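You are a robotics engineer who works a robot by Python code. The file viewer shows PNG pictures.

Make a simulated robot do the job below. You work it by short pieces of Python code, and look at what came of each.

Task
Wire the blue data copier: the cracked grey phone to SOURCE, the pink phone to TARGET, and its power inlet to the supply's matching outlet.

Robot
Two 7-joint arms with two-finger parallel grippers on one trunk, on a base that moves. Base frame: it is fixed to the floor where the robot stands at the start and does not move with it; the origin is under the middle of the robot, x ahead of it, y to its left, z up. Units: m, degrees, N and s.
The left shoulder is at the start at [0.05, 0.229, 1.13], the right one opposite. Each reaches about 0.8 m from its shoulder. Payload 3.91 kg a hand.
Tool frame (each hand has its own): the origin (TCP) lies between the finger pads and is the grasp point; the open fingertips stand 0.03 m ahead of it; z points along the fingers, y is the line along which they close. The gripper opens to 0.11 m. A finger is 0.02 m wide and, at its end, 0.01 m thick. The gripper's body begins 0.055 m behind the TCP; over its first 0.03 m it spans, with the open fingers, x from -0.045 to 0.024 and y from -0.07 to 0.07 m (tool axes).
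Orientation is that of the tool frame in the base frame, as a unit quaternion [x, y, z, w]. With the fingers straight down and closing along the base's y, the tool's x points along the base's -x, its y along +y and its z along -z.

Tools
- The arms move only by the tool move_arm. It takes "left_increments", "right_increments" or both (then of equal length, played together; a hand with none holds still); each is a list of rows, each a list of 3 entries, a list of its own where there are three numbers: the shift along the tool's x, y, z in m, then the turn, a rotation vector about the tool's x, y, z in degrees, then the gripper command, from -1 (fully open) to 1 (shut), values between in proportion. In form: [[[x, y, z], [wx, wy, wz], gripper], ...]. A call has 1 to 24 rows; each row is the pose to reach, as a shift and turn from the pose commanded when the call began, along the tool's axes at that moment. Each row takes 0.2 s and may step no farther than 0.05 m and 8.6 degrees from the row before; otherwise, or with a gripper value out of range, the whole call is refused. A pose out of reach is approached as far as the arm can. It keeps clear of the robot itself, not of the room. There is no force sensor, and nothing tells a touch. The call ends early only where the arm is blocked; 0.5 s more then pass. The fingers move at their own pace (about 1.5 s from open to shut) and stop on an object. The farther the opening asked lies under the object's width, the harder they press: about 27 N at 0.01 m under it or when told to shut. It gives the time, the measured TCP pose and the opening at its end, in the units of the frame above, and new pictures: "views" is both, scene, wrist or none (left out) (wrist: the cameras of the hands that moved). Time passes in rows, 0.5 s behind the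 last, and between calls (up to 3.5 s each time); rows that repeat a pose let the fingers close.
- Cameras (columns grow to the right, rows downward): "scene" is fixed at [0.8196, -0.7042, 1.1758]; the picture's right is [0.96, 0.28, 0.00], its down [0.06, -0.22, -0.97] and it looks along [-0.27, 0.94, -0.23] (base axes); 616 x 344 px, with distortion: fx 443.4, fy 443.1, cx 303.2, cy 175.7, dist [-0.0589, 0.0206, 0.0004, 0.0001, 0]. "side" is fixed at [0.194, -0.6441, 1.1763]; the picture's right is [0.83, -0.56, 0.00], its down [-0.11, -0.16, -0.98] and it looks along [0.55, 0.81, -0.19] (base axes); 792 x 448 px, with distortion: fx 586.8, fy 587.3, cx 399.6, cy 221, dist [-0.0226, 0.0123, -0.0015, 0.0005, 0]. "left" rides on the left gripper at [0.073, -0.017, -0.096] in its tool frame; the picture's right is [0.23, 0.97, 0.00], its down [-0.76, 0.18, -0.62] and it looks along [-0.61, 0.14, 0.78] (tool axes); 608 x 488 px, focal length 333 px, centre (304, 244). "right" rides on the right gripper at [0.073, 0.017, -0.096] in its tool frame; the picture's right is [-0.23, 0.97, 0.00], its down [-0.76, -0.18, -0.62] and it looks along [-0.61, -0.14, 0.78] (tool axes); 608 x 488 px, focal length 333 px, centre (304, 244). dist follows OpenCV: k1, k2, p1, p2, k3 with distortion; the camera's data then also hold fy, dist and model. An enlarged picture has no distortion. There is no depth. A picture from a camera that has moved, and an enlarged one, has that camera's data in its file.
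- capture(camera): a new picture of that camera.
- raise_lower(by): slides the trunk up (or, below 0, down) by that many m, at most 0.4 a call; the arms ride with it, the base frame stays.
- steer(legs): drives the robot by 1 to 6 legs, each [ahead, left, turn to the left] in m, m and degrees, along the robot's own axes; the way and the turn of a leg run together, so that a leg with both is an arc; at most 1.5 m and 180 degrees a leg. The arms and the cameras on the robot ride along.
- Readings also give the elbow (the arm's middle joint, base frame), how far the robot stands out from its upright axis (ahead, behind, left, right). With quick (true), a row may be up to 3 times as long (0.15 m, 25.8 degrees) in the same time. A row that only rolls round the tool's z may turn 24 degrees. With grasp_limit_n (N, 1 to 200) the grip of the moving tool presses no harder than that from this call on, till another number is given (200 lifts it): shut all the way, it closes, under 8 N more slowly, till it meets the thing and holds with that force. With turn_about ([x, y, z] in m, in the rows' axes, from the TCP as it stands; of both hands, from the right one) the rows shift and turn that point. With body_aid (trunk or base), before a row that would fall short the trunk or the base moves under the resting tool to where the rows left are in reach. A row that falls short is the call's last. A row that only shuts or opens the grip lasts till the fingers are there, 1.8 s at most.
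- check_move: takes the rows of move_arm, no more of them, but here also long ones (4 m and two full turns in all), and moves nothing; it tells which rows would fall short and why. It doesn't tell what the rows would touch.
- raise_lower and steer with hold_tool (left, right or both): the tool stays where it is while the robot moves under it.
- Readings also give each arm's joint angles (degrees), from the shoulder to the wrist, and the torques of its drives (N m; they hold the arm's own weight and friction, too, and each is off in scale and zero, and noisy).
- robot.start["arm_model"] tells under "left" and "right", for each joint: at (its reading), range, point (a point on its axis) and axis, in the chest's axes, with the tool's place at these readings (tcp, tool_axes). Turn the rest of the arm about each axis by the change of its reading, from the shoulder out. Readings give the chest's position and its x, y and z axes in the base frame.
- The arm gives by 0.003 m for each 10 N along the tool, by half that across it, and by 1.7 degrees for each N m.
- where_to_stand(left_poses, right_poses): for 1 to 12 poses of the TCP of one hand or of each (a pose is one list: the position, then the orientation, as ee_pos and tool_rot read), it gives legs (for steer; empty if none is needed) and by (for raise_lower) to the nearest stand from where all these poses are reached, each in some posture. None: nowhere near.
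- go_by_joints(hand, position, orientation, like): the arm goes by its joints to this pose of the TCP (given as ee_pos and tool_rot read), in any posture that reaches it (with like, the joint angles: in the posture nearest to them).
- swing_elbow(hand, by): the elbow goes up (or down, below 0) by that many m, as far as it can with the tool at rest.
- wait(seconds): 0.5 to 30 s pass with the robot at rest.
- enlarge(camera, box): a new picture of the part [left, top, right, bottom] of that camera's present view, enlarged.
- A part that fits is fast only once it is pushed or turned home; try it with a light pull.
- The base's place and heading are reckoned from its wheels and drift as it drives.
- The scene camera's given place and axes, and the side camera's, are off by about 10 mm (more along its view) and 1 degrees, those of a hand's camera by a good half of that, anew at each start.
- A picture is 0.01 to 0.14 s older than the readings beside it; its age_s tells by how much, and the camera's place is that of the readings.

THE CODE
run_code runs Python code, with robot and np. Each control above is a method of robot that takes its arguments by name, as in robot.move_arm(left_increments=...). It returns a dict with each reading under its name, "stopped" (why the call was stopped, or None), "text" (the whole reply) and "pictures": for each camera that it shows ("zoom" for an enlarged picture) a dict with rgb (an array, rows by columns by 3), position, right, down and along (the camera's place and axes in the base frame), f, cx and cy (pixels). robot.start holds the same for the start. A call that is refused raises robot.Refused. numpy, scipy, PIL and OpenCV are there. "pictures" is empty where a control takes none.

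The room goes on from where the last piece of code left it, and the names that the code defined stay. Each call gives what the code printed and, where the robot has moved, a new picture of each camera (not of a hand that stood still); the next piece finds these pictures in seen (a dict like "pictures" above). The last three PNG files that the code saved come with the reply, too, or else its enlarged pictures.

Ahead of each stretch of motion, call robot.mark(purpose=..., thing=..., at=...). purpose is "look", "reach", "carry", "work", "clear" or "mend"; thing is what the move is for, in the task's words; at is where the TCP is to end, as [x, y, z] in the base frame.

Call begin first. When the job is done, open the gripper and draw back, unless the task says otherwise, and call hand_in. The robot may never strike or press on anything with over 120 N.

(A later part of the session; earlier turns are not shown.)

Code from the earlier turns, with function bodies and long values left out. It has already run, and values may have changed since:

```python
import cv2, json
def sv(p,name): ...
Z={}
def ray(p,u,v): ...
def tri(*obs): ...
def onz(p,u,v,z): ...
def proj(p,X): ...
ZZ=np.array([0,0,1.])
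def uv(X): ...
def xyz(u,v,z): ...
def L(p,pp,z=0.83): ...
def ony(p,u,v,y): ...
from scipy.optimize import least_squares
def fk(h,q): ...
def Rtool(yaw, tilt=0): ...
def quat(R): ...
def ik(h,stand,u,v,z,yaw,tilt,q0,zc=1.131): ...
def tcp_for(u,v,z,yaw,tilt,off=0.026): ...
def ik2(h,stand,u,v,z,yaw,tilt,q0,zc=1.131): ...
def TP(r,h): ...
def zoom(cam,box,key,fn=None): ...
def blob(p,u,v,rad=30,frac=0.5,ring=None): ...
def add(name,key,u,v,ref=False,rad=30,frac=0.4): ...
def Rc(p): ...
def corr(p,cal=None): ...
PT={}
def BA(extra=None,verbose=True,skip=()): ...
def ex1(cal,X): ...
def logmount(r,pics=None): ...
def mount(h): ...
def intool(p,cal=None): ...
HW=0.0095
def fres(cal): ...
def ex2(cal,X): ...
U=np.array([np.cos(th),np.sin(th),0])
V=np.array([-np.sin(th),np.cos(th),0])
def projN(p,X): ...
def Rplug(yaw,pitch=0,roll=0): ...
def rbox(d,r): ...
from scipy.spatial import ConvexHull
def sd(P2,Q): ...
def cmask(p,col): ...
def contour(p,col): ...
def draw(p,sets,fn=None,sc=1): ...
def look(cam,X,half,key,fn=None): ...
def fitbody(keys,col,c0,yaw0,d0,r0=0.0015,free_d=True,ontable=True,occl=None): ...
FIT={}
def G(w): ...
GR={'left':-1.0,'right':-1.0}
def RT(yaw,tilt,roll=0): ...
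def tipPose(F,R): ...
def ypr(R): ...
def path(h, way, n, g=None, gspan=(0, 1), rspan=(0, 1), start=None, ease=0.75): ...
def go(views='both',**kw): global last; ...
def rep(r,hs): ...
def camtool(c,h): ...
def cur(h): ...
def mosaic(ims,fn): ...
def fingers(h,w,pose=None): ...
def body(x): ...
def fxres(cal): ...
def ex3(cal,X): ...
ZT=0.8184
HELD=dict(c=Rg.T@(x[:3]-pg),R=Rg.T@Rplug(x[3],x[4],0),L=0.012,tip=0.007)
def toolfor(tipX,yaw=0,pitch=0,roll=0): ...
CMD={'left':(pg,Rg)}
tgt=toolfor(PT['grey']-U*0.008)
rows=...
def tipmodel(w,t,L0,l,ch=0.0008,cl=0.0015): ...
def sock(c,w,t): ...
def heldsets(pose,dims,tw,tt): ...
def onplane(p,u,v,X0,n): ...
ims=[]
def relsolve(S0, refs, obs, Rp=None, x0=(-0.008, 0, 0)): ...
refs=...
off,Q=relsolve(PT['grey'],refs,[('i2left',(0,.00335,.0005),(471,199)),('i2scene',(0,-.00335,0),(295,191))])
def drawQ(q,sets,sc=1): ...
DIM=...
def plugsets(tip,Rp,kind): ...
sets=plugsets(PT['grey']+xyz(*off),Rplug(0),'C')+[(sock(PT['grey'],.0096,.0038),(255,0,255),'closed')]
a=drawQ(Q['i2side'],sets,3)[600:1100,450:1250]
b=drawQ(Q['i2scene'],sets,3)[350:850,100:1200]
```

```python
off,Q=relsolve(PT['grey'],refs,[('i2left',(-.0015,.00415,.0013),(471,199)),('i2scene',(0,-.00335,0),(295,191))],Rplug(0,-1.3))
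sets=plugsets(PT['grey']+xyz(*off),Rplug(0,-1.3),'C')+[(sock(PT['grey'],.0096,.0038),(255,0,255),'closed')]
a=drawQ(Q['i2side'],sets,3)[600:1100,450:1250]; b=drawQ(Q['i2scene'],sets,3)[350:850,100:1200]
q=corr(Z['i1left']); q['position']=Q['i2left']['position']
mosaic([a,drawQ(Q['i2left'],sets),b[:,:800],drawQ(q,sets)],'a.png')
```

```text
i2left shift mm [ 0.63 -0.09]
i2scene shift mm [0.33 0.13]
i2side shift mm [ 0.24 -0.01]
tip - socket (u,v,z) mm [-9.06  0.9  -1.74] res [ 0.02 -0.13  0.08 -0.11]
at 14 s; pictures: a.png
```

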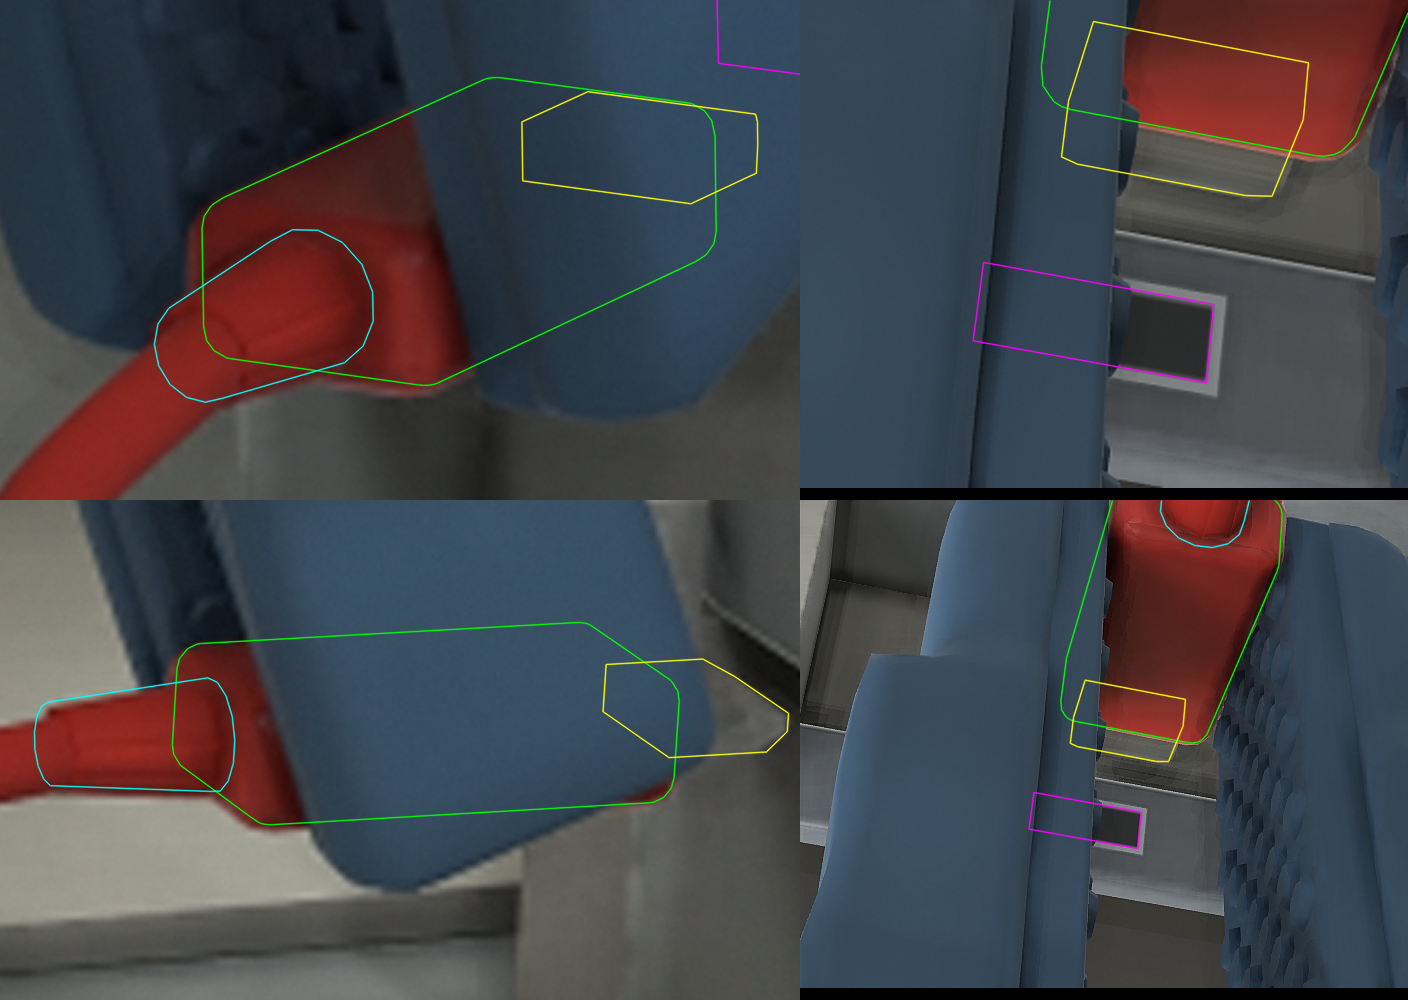

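```python
def nudge(h,duvz,dyaw=0,dpitch=0,droll=0,about=None):
    p,R=CMD[h]; dR=Rplug(dyaw,dpitch,droll)@Rplug(0).T; a=p if about is None else about
    return a+dR@(p-a)+xyz(*duvz),dR@R
def moveto(h,way,n,views='none',**kw):
    ex={k:kw.pop(k) for k in ('grasp_limit_n',) if k in kw}
    rows=path(h,way,n,start=CMD[h],**kw); r=go(views=views,**{h:rows},**ex); CMD[h]=way[-1]; return r
t=nudge('left',(0.0075,-0.0011,0.0018),dpitch=1.0,about=PT['grey']-U*0.009)
robot.mark(purpose='work',thing='push the red lead into the cracked grey phone',at=list(map(float,t[0]+U*0.009)))
r=moveto('left',[t],4)
def check(h,name,key,tipoff,kind,Rp=None,refs=None):
    for cam in (h,'side','scene'): look(cam,PT[name]-U*0.006,0.016,key+cam)
    D=DIM[kind]; sets=plugsets(PT[name]+xyz(*tipoff),Rplug(0) if Rp is None else Rp,kind)+[(sock(PT[name],D['sw'],D['st']),(255,0,255),'closed')]
    mosaic([Z[key+'side']['rgb'],Z[key+h]['rgb'],cv2.resize(Z[key+'scene']['rgb'],None,fx=2,fy=2,interpolation=cv2.INTER_CUBIC)[100:600,150:950],draw(Z[key+h],sets)],'a.png')
    mosaic([draw(Z[key+'side'],sets,sc=2)[250:750,300:1100],draw(Z[key+'scene'],sets,sc=2)[100:600,150:950]],'b.png')
check('left','grey','i3',(-0.0015,0,0),'C')
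p,R=cur('left'); print('by cam',uv(p+R[:,2]*.03),ypr(R),'cmd',uv(t[0]+t[1][:,2]*.03),ypr(t[1]))
```

```text
t 14.6 stopped None
left F [ 0.8019 -0.0767  0.8524] ypr [-0.05 21.5   0.1 ] open 0.0116 q [103.8, 22.2, -120.8, 98.4, -104.0, 61.6, -89.6] el [0.6511 0.1835 1.1883] tq [9.9, -0.51, 7.44, -1.42, -0.39, -0.18, -0.03]
by cam [ 0.8029 -0.0768  0.852 ] [-0.1457 21.2937  0.2788] cmd [ 0.8015 -0.0779  0.8517] [ 0.     21.5745 -0.    ]
at 15 s; pictures: scene, left, side, a.png, b.png
```

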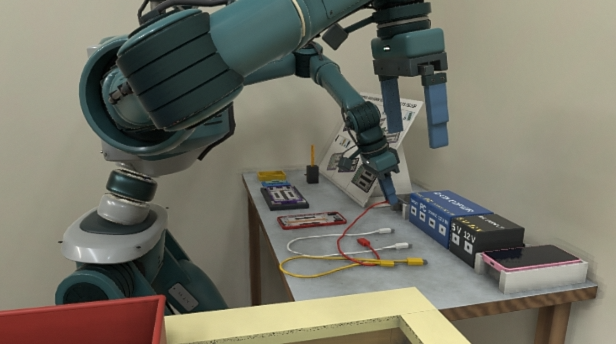

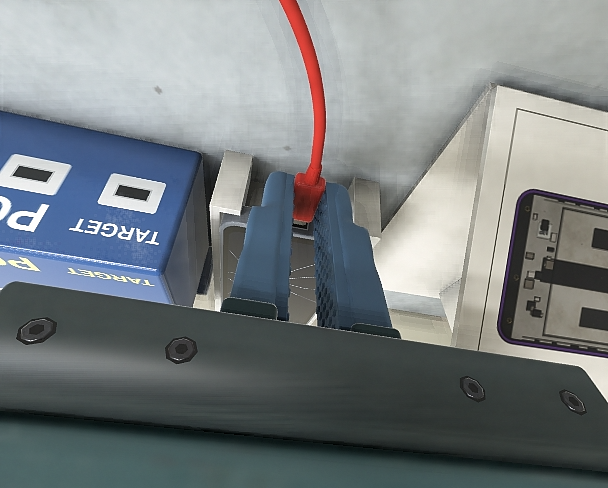

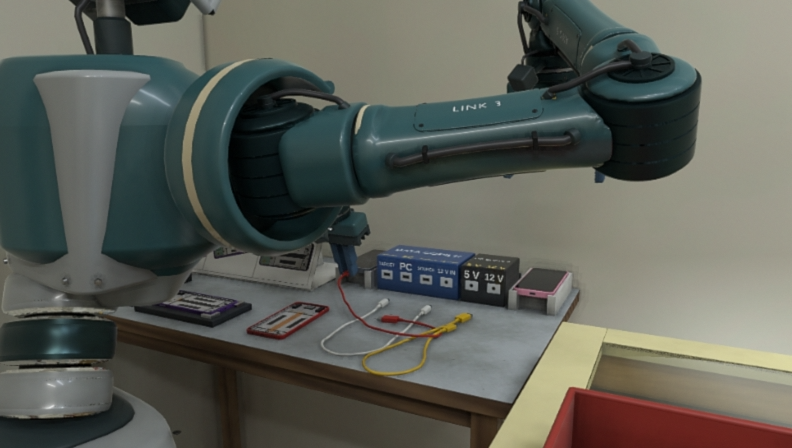

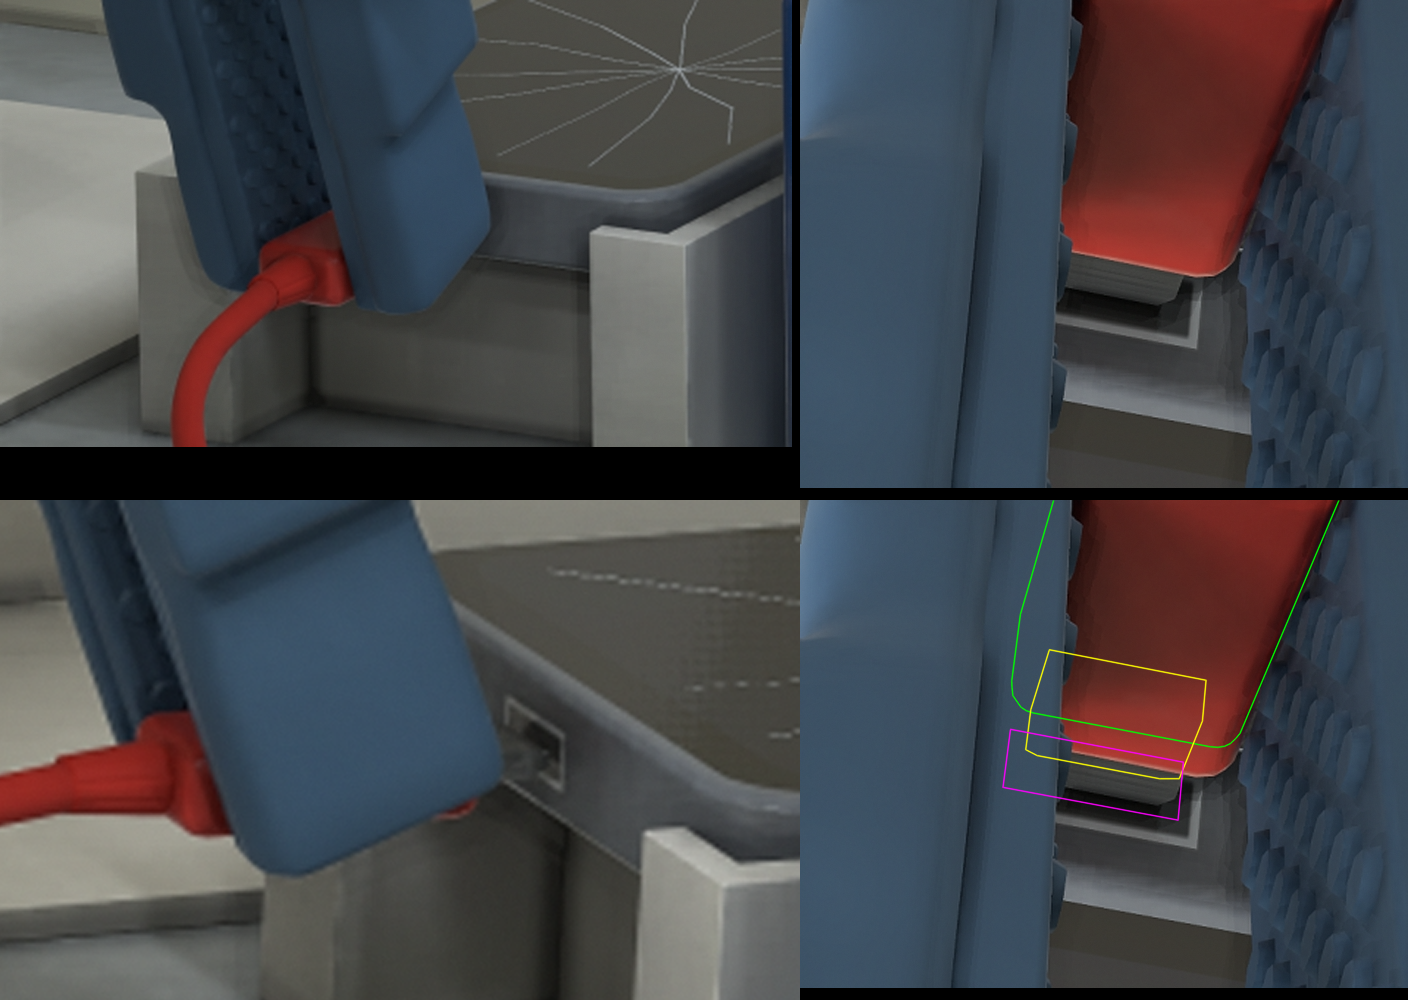

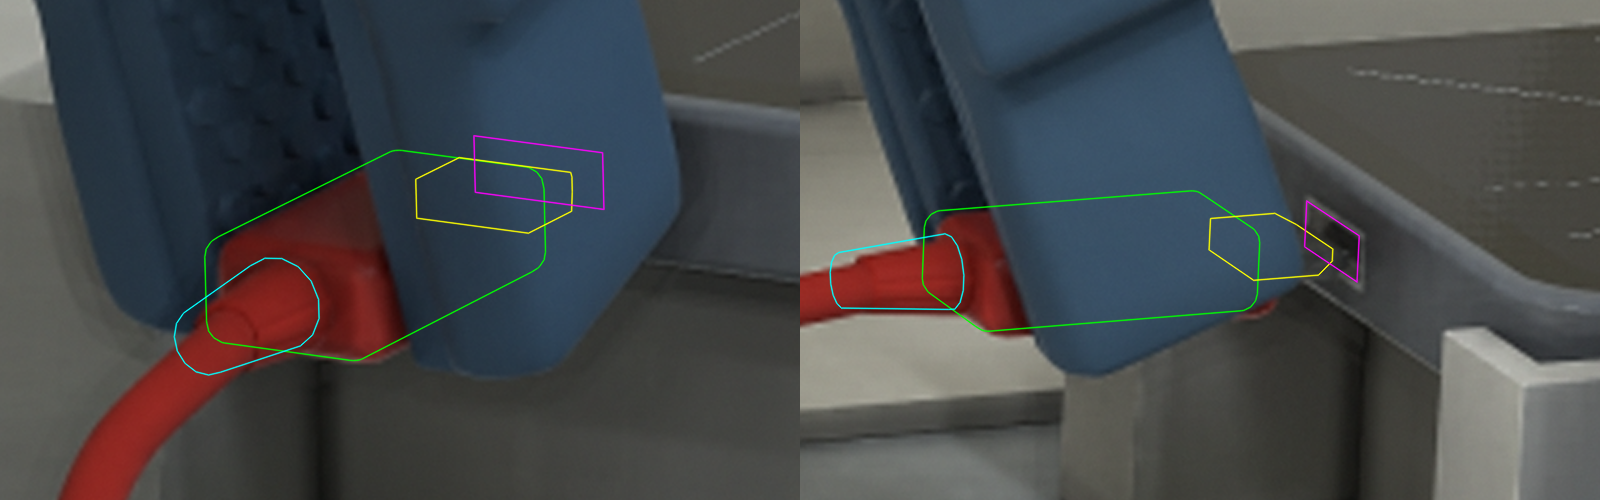

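```python
refs={'i3left':[((0,.0048,.0019),(389,338))],'i3scene':[((0,0,0),(342.5,171))]}
off,Q=relsolve(PT['grey'],refs,[('i3left',(-.0015,.00415,.0013),(374,302)),('i3scene',(0,-.00335,0),(348.5,181))],Rplug(0,0))
sets=plugsets(PT['grey']+xyz(*off),Rplug(0,0),'C')+[(sock(PT['grey'],.0096,.0038),(255,0,255),'closed')]
mosaic([draw(Z['i3side'],sets,sc=2)[250:750,300:1100],drawQ(Q['i3left'],sets),drawQ(Q['i3scene'],sets,sc=2)[100:600,150:950]],'a.png')
```

```text
i3left shift mm [0.62 0.99]
i3scene shift mm [0.33 0.13]
tip - socket (u,v,z) mm [-0.76 -0.71 -0.21] res [ 0.03 -0.18  0.1  -0.15]
at 15 s; pictures: a.png
```

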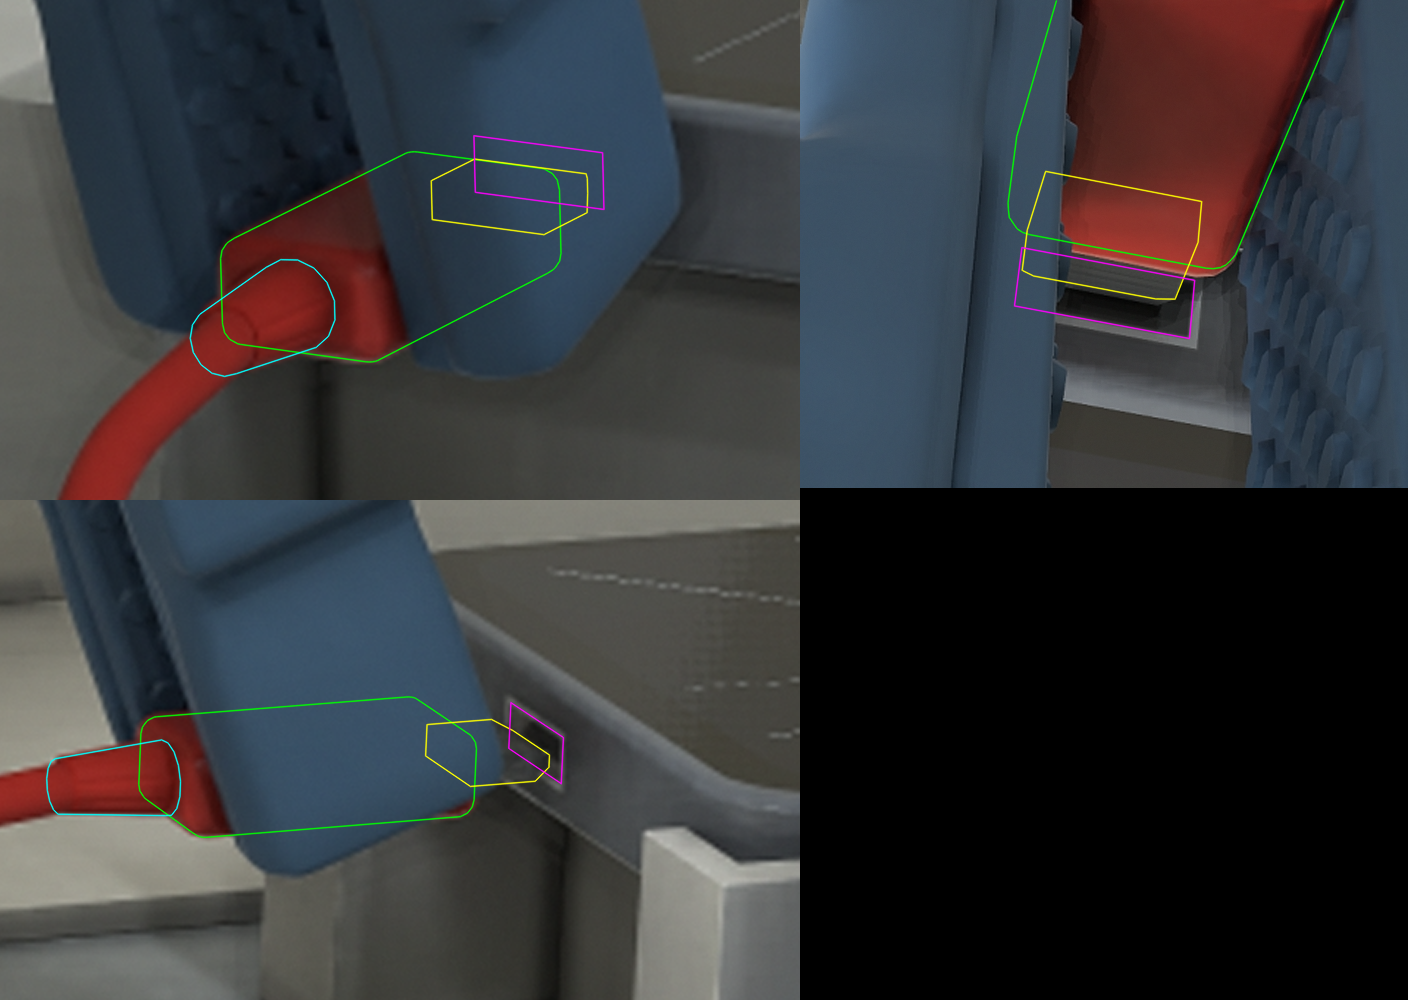

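```python
t0=CMD['left']
mid=nudge('left',(0.001,0.0005,0.0001)); t=nudge('left',(0.0098,0.0005,0.0001))
r=moveto('left',[mid[0],t],6)
check('left','grey','i4',(0.007,0,0),'C')
p,R=cur('left'); print('by cam',uv(p+R[:,2]*.03),ypr(R),'cmd',uv(t[0]+t[1][:,2]*.03),ypr(t[1]))
```

```text
t 16.8 stopped None
left F [ 0.8059 -0.0757  0.8524] ypr [-0.2  21.02  0.13] open 0.0116 q [103.5, 22.1, -120.5, 96.9, -102.9, 61.4, -91.3] el [0.6517 0.1833 1.1888] tq [11.71, 0.84, 8.29, -6.82, -1.97, -0.55, -0.03]
by cam [ 0.806  -0.0757  0.8519] [-0.2029 20.9256  0.1387] cmd [ 0.8113 -0.0774  0.8518] [ 0.     21.5745 -0.    ]
at 17 s; pictures: scene, left, side, a.png, b.png
```

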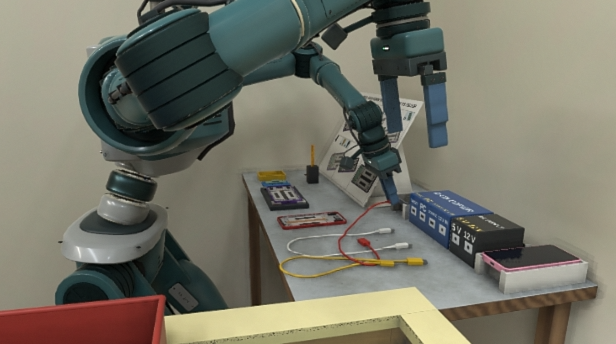

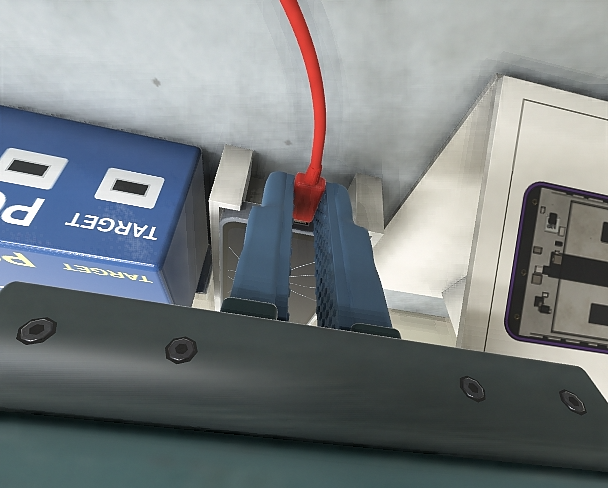

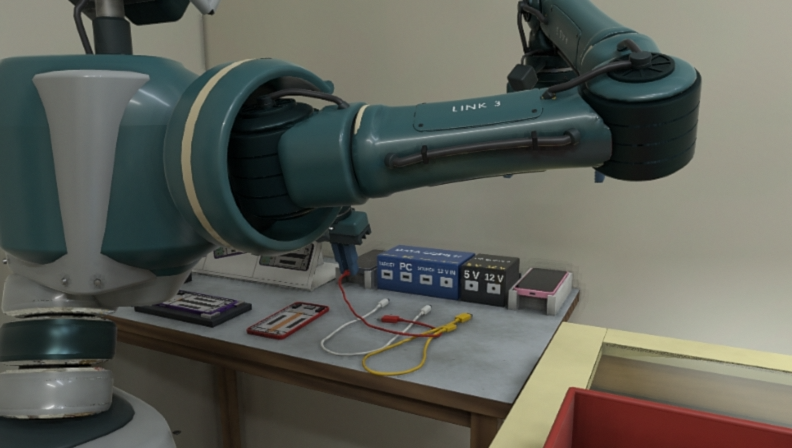

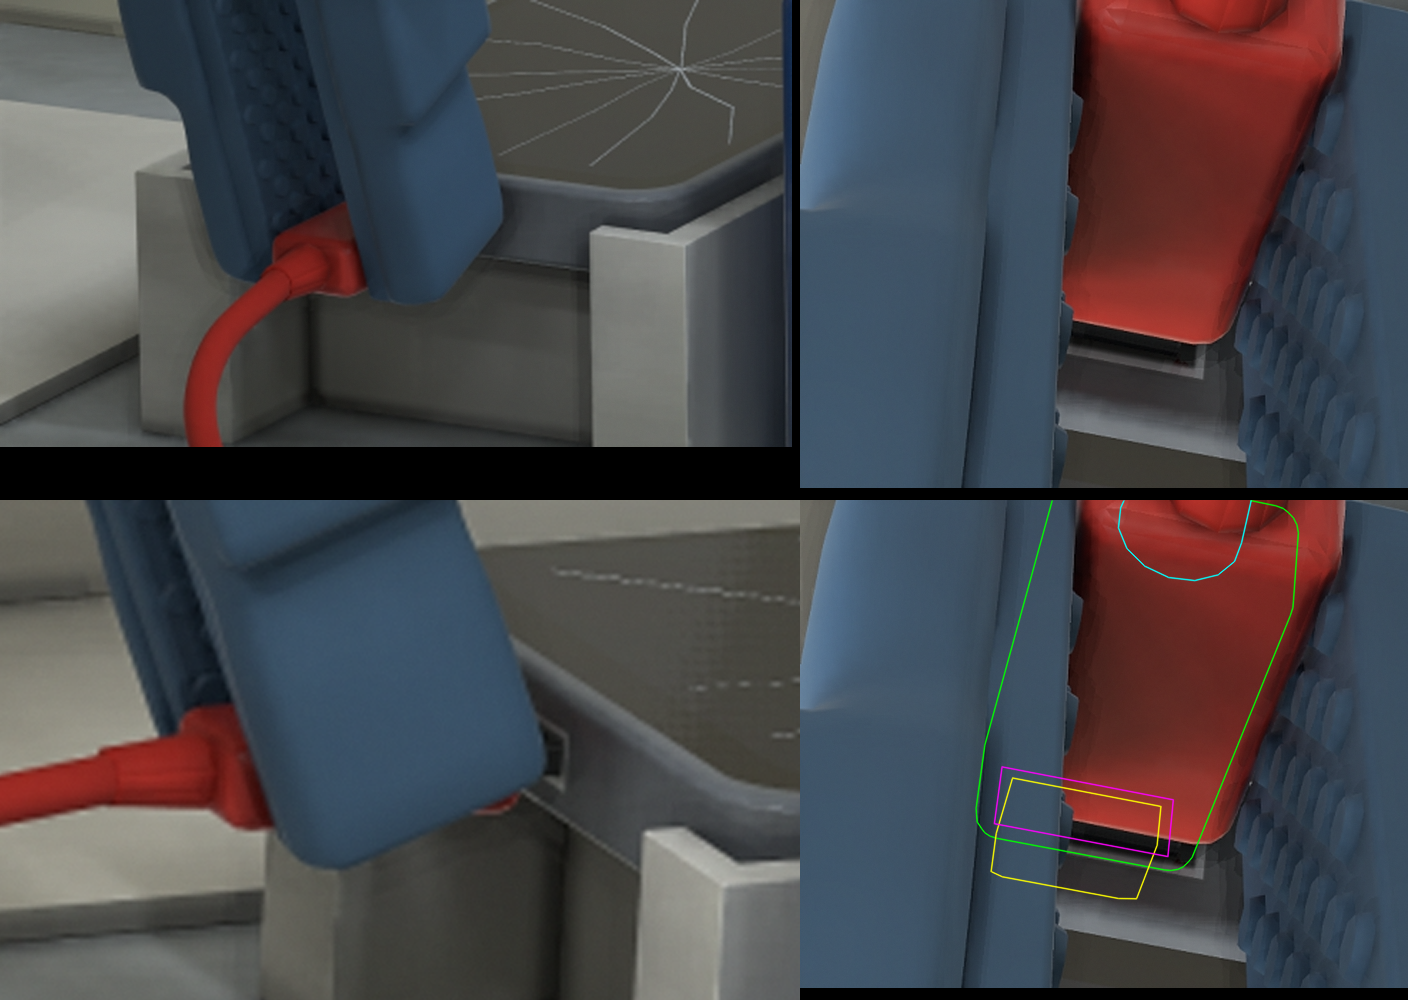

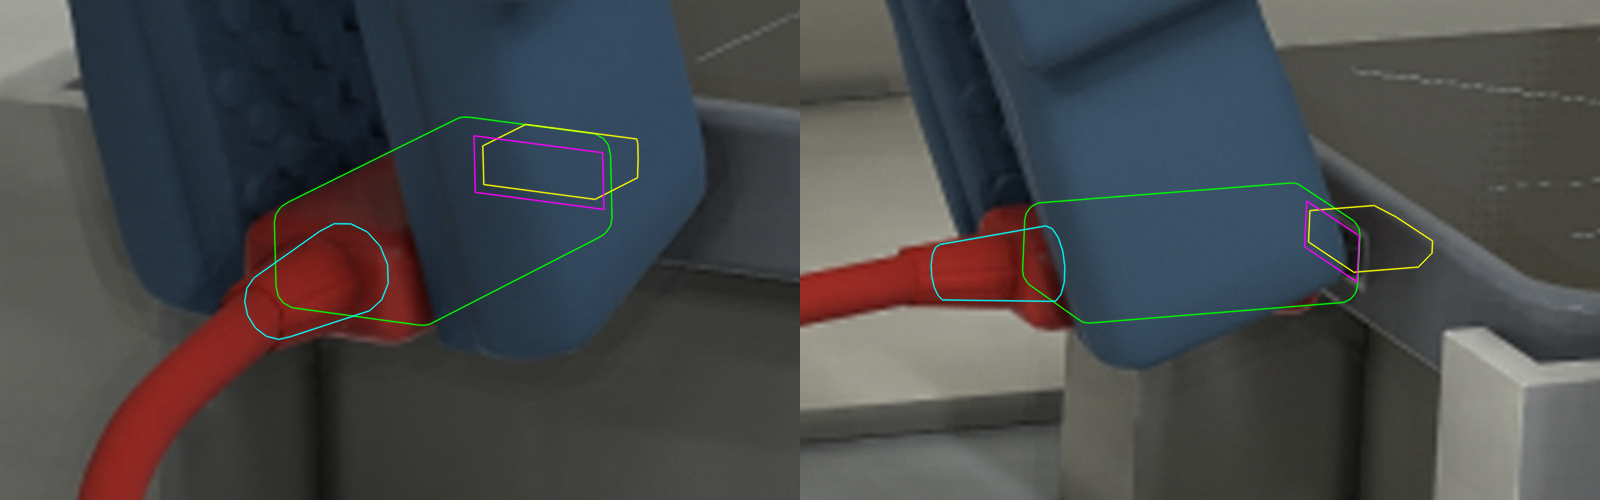

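```python
t=nudge('left',(0.005,0.0002,0.0))
r=moveto('left',[t],4)
check('left','grey','i5',(0.007,0,0),'C')
p,R=cur('left'); print('by cam',uv(p+R[:,2]*.03),ypr(R),'cmd',uv(t[0]+t[1][:,2]*.03),ypr(t[1])); print(r['chest position'],r['robot x, y, heading'])
```

```text
t 17.8 stopped None
left F [ 0.8102 -0.0773  0.8534] ypr [ 0.02 20.8   0.15] open 0.0116 q [103.2, 22.0, -120.4, 95.8, -102.3, 61.3, -92.5] el [0.6512 0.1825 1.1842] tq [12.94, 1.54, 8.07, -7.77, -2.55, -0.5, -0.05]
by cam [ 0.8096 -0.0766  0.8518] [-0.2481 20.7228  0.1443] cmd [ 0.8163 -0.0772  0.8518] [ 0.     21.5745 -0.    ]
[0.2747, 0.0545, 1.1292] [0.2733, 0.0571, 20.9]
at 18 s; pictures: scene, left, side, a.png, b.png
```

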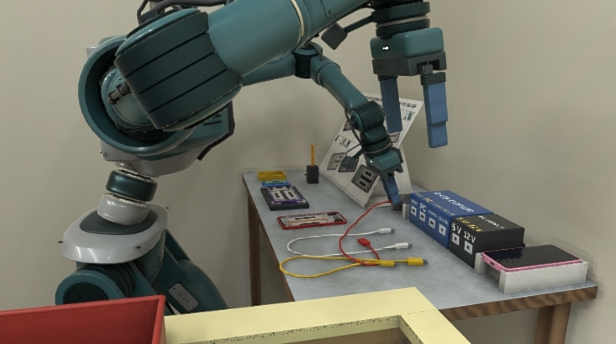

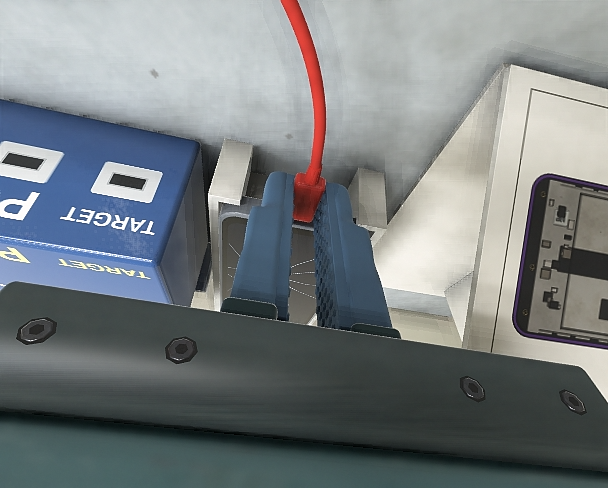

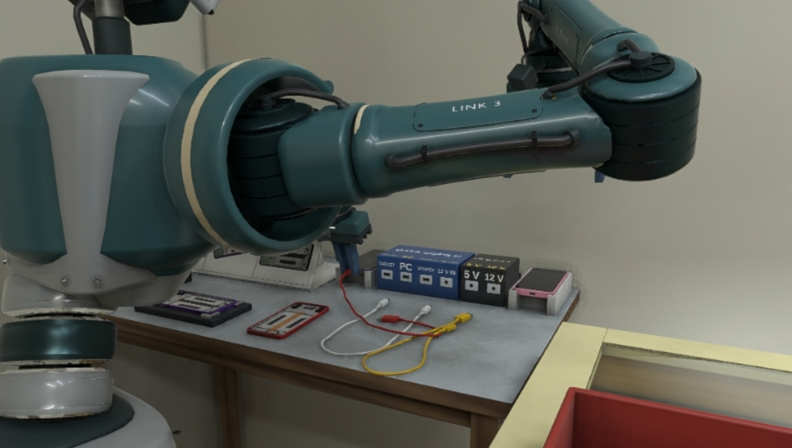

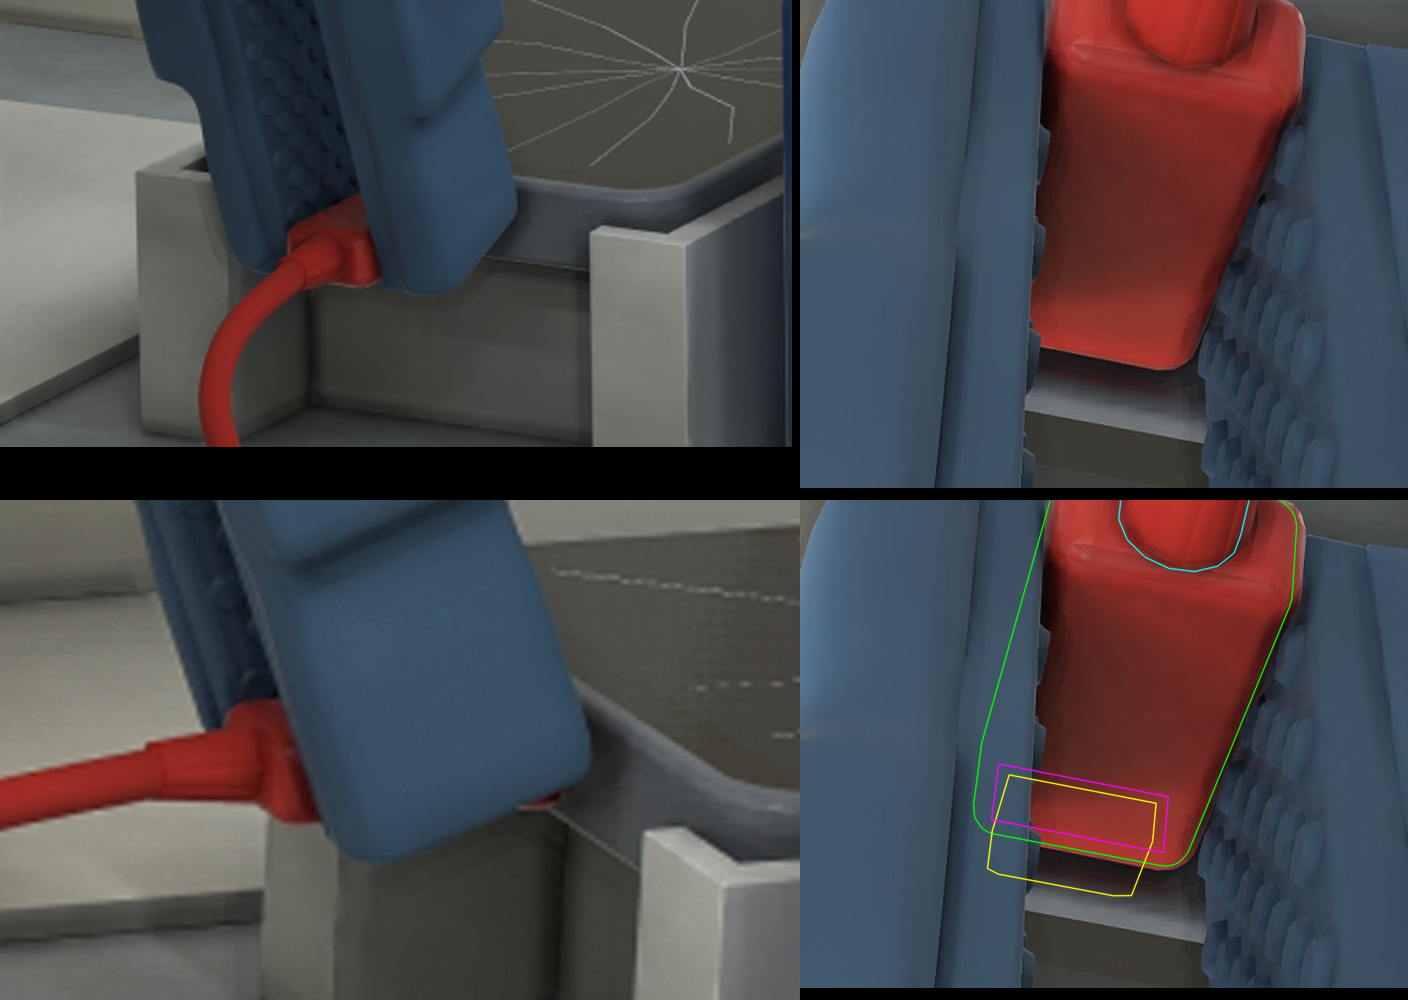

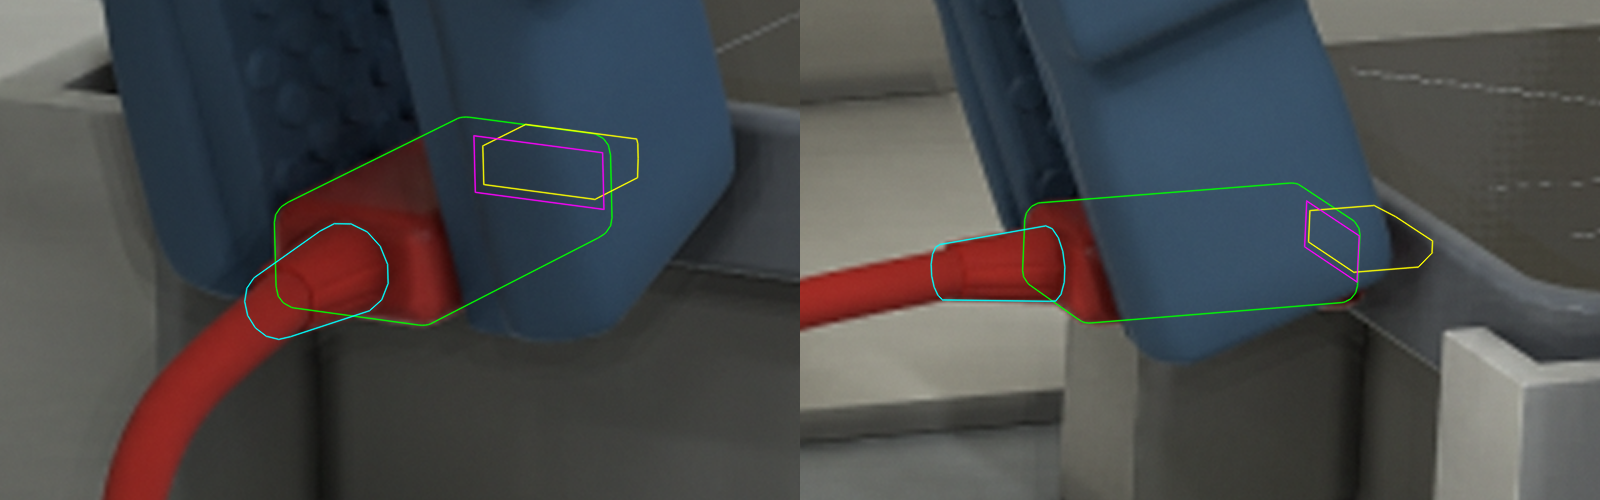

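```python
t=nudge('left',(-0.0095,0,0))
robot.mark(purpose='work',thing='light pull on the red lead at the cracked grey phone',at=list(map(float,t[0])))
r=moveto('left',[t],4)
check('left','grey','i6',(0.007,0,0),'C')
p,R=cur('left'); print('by cam',uv(p+R[:,2]*.03),ypr(R),'cmd',uv(t[0]+t[1][:,2]*.03),ypr(t[1]))
look('right',xyz(0.68,-0.28,0.82),0.16,'ov','c.png')
```

```text
t 18.8 stopped None
left F [ 0.8084 -0.0758  0.8529] ypr [ 0.09 21.77  0.12] open 0.0116 q [104.2, 21.8, -121.6, 97.2, -103.4, 60.6, -90.4] el [0.6502 0.1805 1.19  ] tq [10.14, -1.31, 7.77, 0.37, 0.11, -0.08, -0.02]
by cam [ 0.8102 -0.0765  0.8522] [ 0.0615 21.8581 -0.0159] cmd [ 0.8068 -0.0772  0.8518] [ 0.     21.5745 -0.    ]
at 19 s; pictures: scene, side, a.png, b.png, c.png
```

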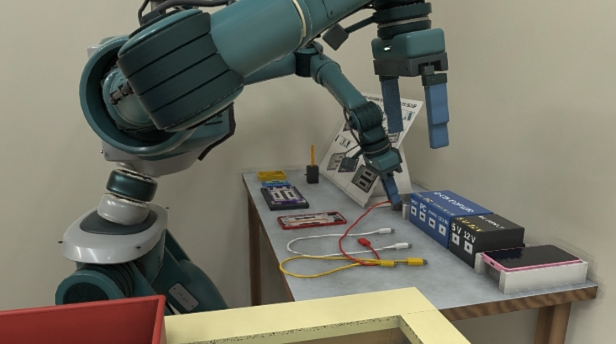

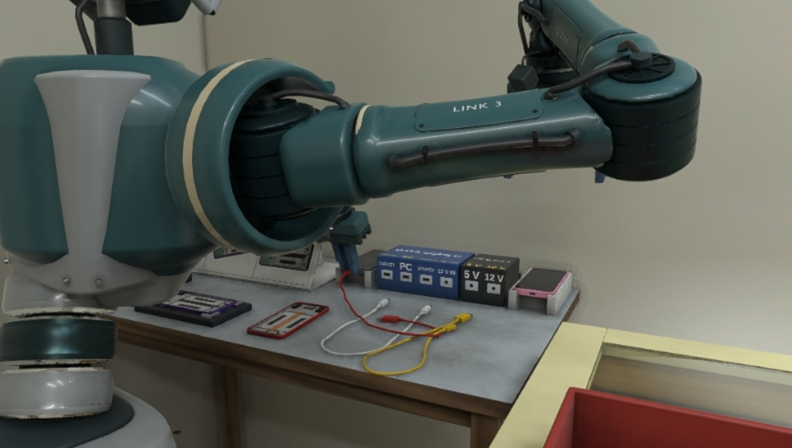

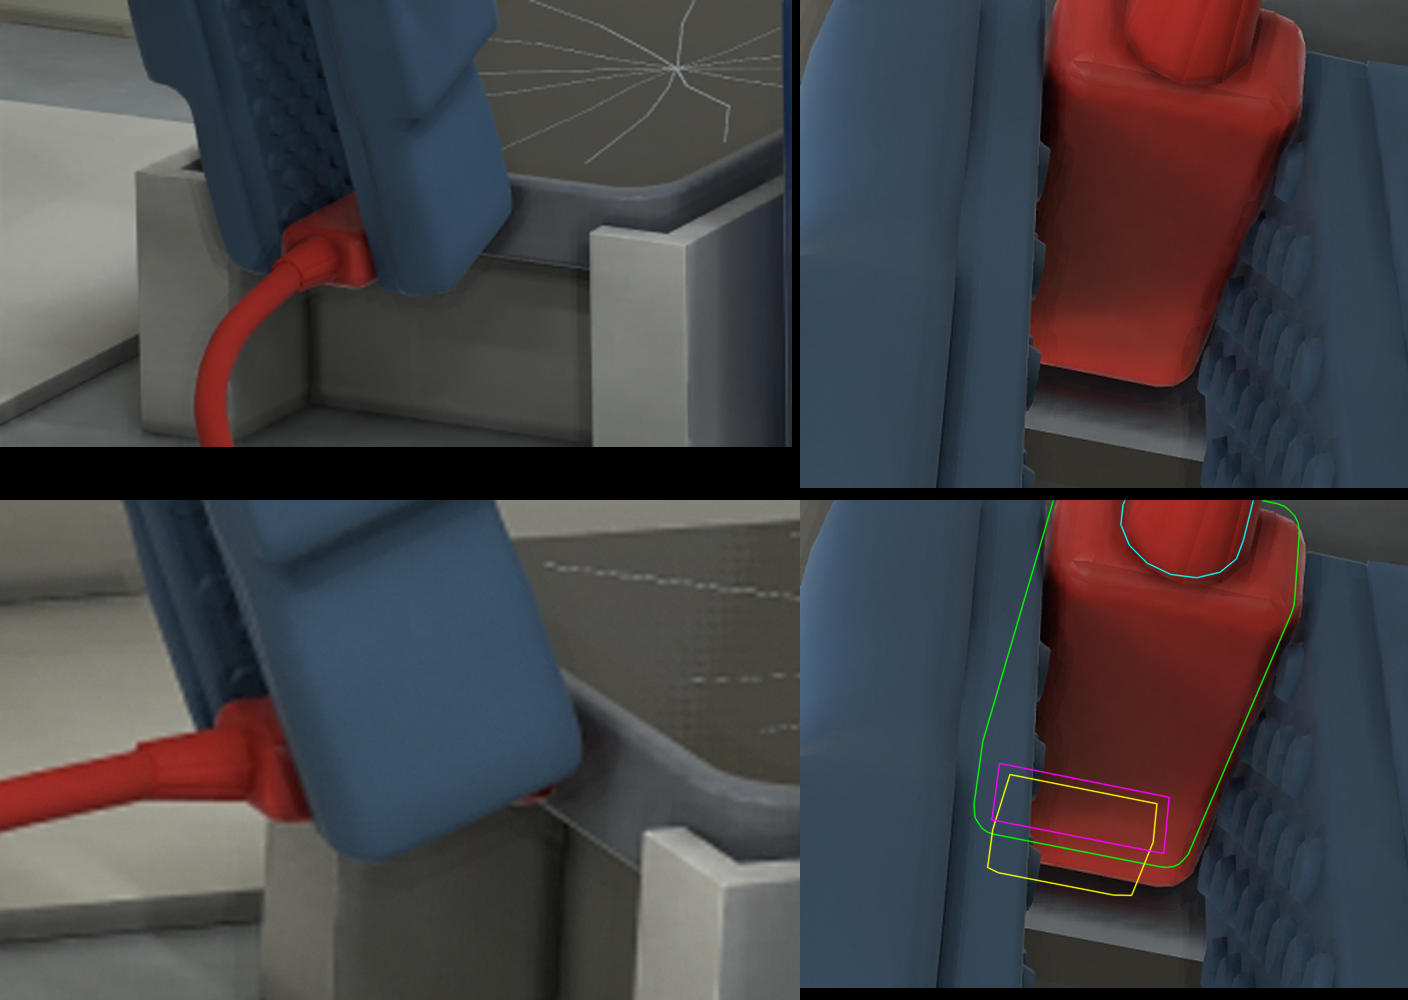

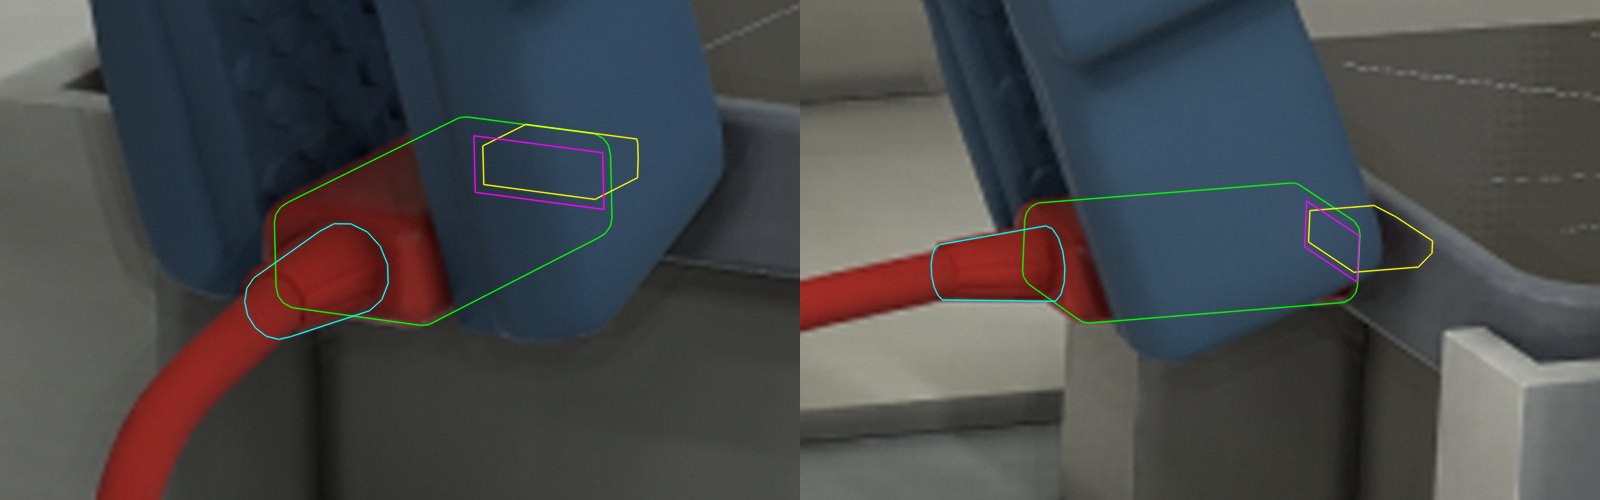

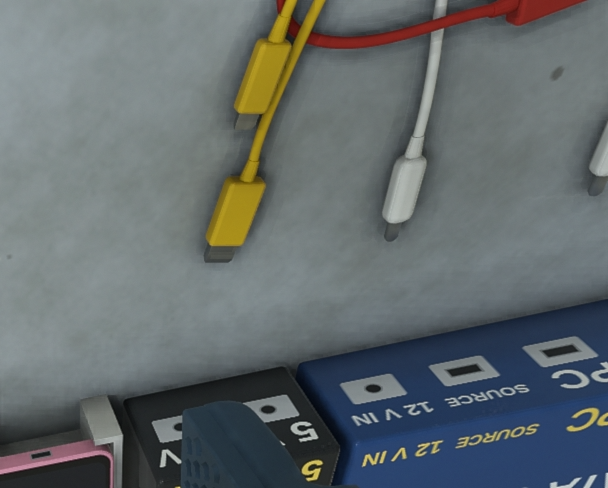

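```python
for cam in ('side','scene'): look(cam,FIT['rA'][:3],0.05,'rA2'+cam)
X,e=tri((corr(dict(seen['side'],cam='side')),391,319),(corr(dict(seen['scene'],cam='scene')),363,242)); print(uv(X),e)
xo=FIT['rA']; FIT['rA'],M=fitbody(['rA2side','rA2scene'],'r',np.r_[X[:2],0.824],85,np.array([.0269,.0155,.0084]),free_d=False)
look('side',xyz(0.66,-0.26,0.82),0.16,'ovs'); look('scene',xyz(0.66,-0.26,0.82),0.16,'ovc')
mosaic([draw(Z[k],[(M,(0,255,0),'hull')]) for k in ['rA2side','rA2scene','ovs','ovc']],'a.png')
```

```text
[ 0.6702 -0.2367  0.8253] [6.320136217401782e-05, 6.320136217412967e-05]
centre [ 0.6732 -0.2338  0.8238] ypr [96.7 -2.6  1. ] dims [26.9 15.5  8.4  1.4] rms [0.1, 0.06]
at 19 s; pictures: a.png
```

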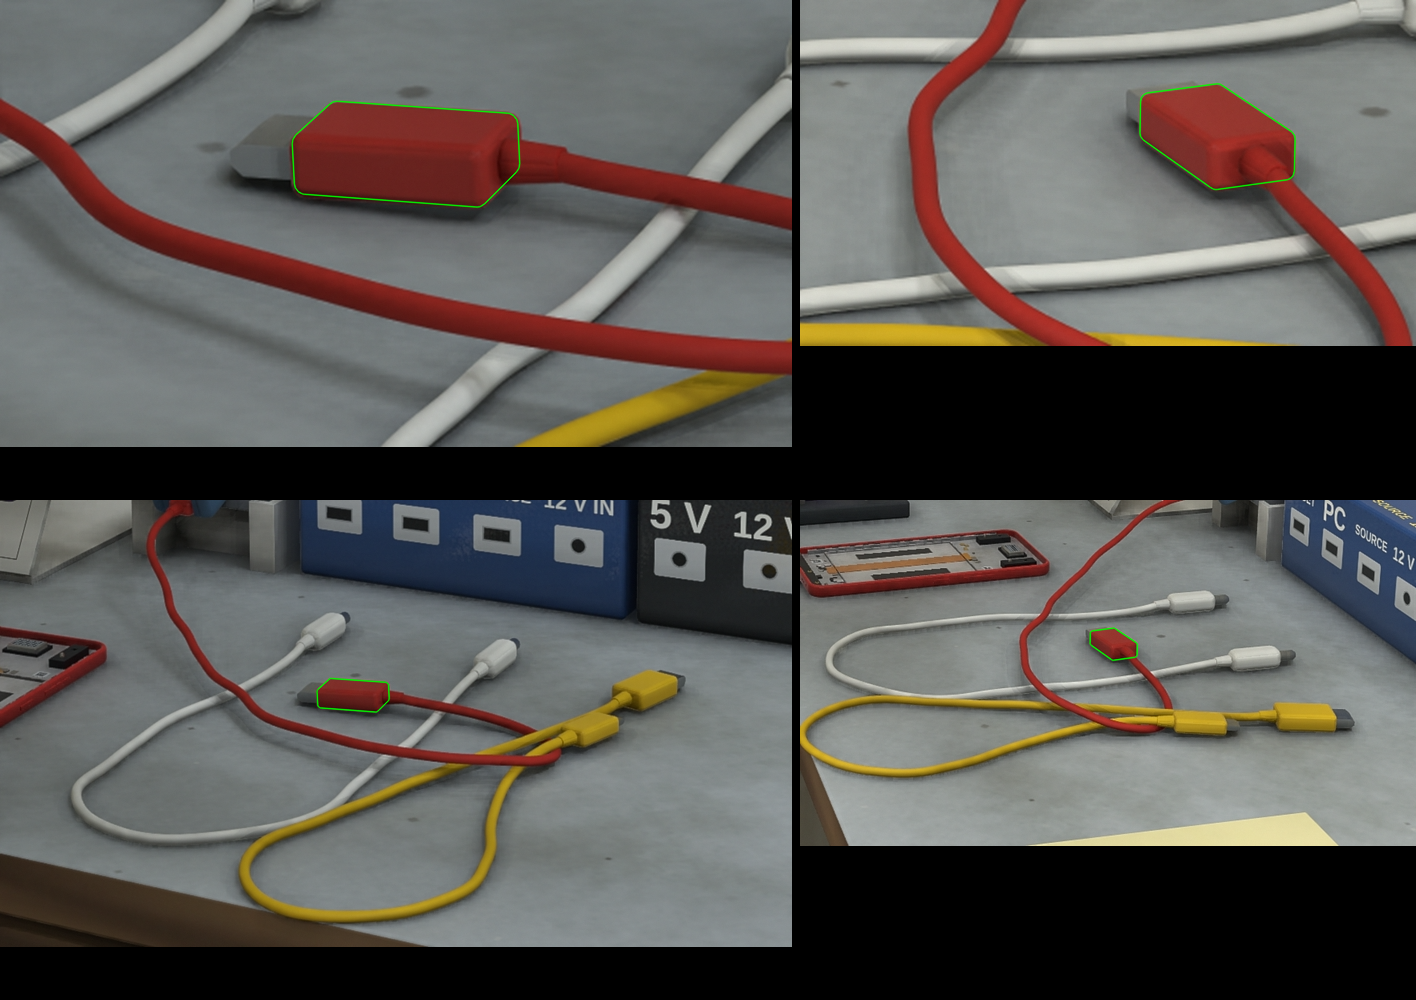

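```python
print([uv(onz(corr(Z['rA2scene']),u,v,0.828)) for u,v in [(122,100),(122,160),(135,230),(180,285)]])
def graspPose(x,tilt,back=0.001,clr=0.0008):
    R=RT(x[3],tilt); ax=Rplug(x[3])[:,0]; F=x[:3]-back*ax; F[2]=ZT+clr+HW*np.sin(np.radians(tilt)); return tipPose(F,R)
def release(h,w,dback=(0,0,0)):
    p,R=CMD[h]; r=go(views='none',**{h:[[list(map(float,R.T@xyz(*dback))),[0,0,0],G(w)]]}); CMD[h]=(p+xyz(*dback),R); return r
gp=graspPose(FIT['rA'],15,back=0.002); ax=Rplug(FIT['rA'][3])[:,0]
pre=(gp[0]+ZZ*0.022-ax*0.004,gp[1])
p0,R0=CMD['left']
GR['left']=G(0.024)
rows=path('left',[p0+ZZ*0.05-U*0.012,xyz(0.70,-0.20,0.945),pre[0]+ZZ*0.04,pre],19,g=G(0.030),gspan=(0.3,0.7),rspan=(0.12,0.94),start=CMD['left'])
rows=[[[0,0,0],[0,0,0],G(0.024)]]+rows
print(np.array([uv(p0+R0@np.array(q[0])) for q in rows])[::2]); print(robot.check_move(left_increments=rows)['text'])
robot.mark(purpose='clear',thing='small plug of the red lead in the cracked grey phone',at=list(map(float,p0)))
go(views='none',left=rows[:1])
robot.mark(purpose='reach',thing='large plug of the red lead, for SOURCE',at=list(map(float,gp[0])))
r=go(left=rows[1:]); CMD['left']=pre
print('cmd',uv(pre[0]+pre[1][:,2]*.03),ypr(pre[1]))
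for cam in ('left','side','scene'): look(cam,FIT['rA'][:3]+ZZ*0.01,0.04,'g2'+cam)
fg=fingers('left',0.030,pre)
look('side',PT['grey']-U*0.012,0.03,'v1')
mosaic([draw(Z['g2'+c],[(body(FIT['rA']),(0,255,0),'hull')]+fg) for c in('side','left','scene')]+[Z['v1']['rgb']],'a.png')
```

```text
[array([ 0.6279, -0.2173,  0.828 ]), array([ 0.6202, -0.2414,  0.828 ]), array([ 0.6137, -0.2684,  0.828 ]), array([ 0.614 , -0.2898,  0.828 ])]
[[ 0.7958 -0.0772  0.8797]
 [ 0.7918 -0.0784  0.8927]
 [ 0.7813 -0.0871  0.913 ]
 [ 0.7634 -0.1084  0.9295]
 [ 0.742  -0.1384  0.9373]
 [ 0.7198 -0.1714  0.9398]
 [ 0.6987 -0.2043  0.9368]
 [ 0.6831 -0.2318  0.9219]
 [ 0.6763 -0.2447  0.8972]
 [ 0.6749 -0.2474  0.8779]]
every row is in reach
t 19.5 stopped None
left F [ 0.8065 -0.0769  0.8523] ypr [ 0.09 21.87  0.09] open 0.0242 q [104.3, 21.8, -121.6, 97.6, -103.7, 60.7, -89.8] el [0.6531 0.1841 1.1938] tq [10.78, 0.45, 8.12, -1.8, -0.17, -0.06, -0.09]
t 23.7 stopped None
left F [ 0.6738 -0.2397  0.8439] ypr [96.77 15.32 -0.04] open 0.0296 q [95.8, -15.8, -113.9, 62.4, -72.7, 85.7, -0.4] el [ 0.6275 -0.0167  1.1528] tq [9.83, 0.96, 6.13, -1.43, -0.08, 0.05, 0.03]
   by cam F [ 0.6722 -0.2412  0.8439] [96.82 15.25 -0.14]
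cmd [ 0.6739 -0.2398  0.8437] [96.7003 15.      0.    ]
at 24 s; pictures: scene, left, side, a.png
```

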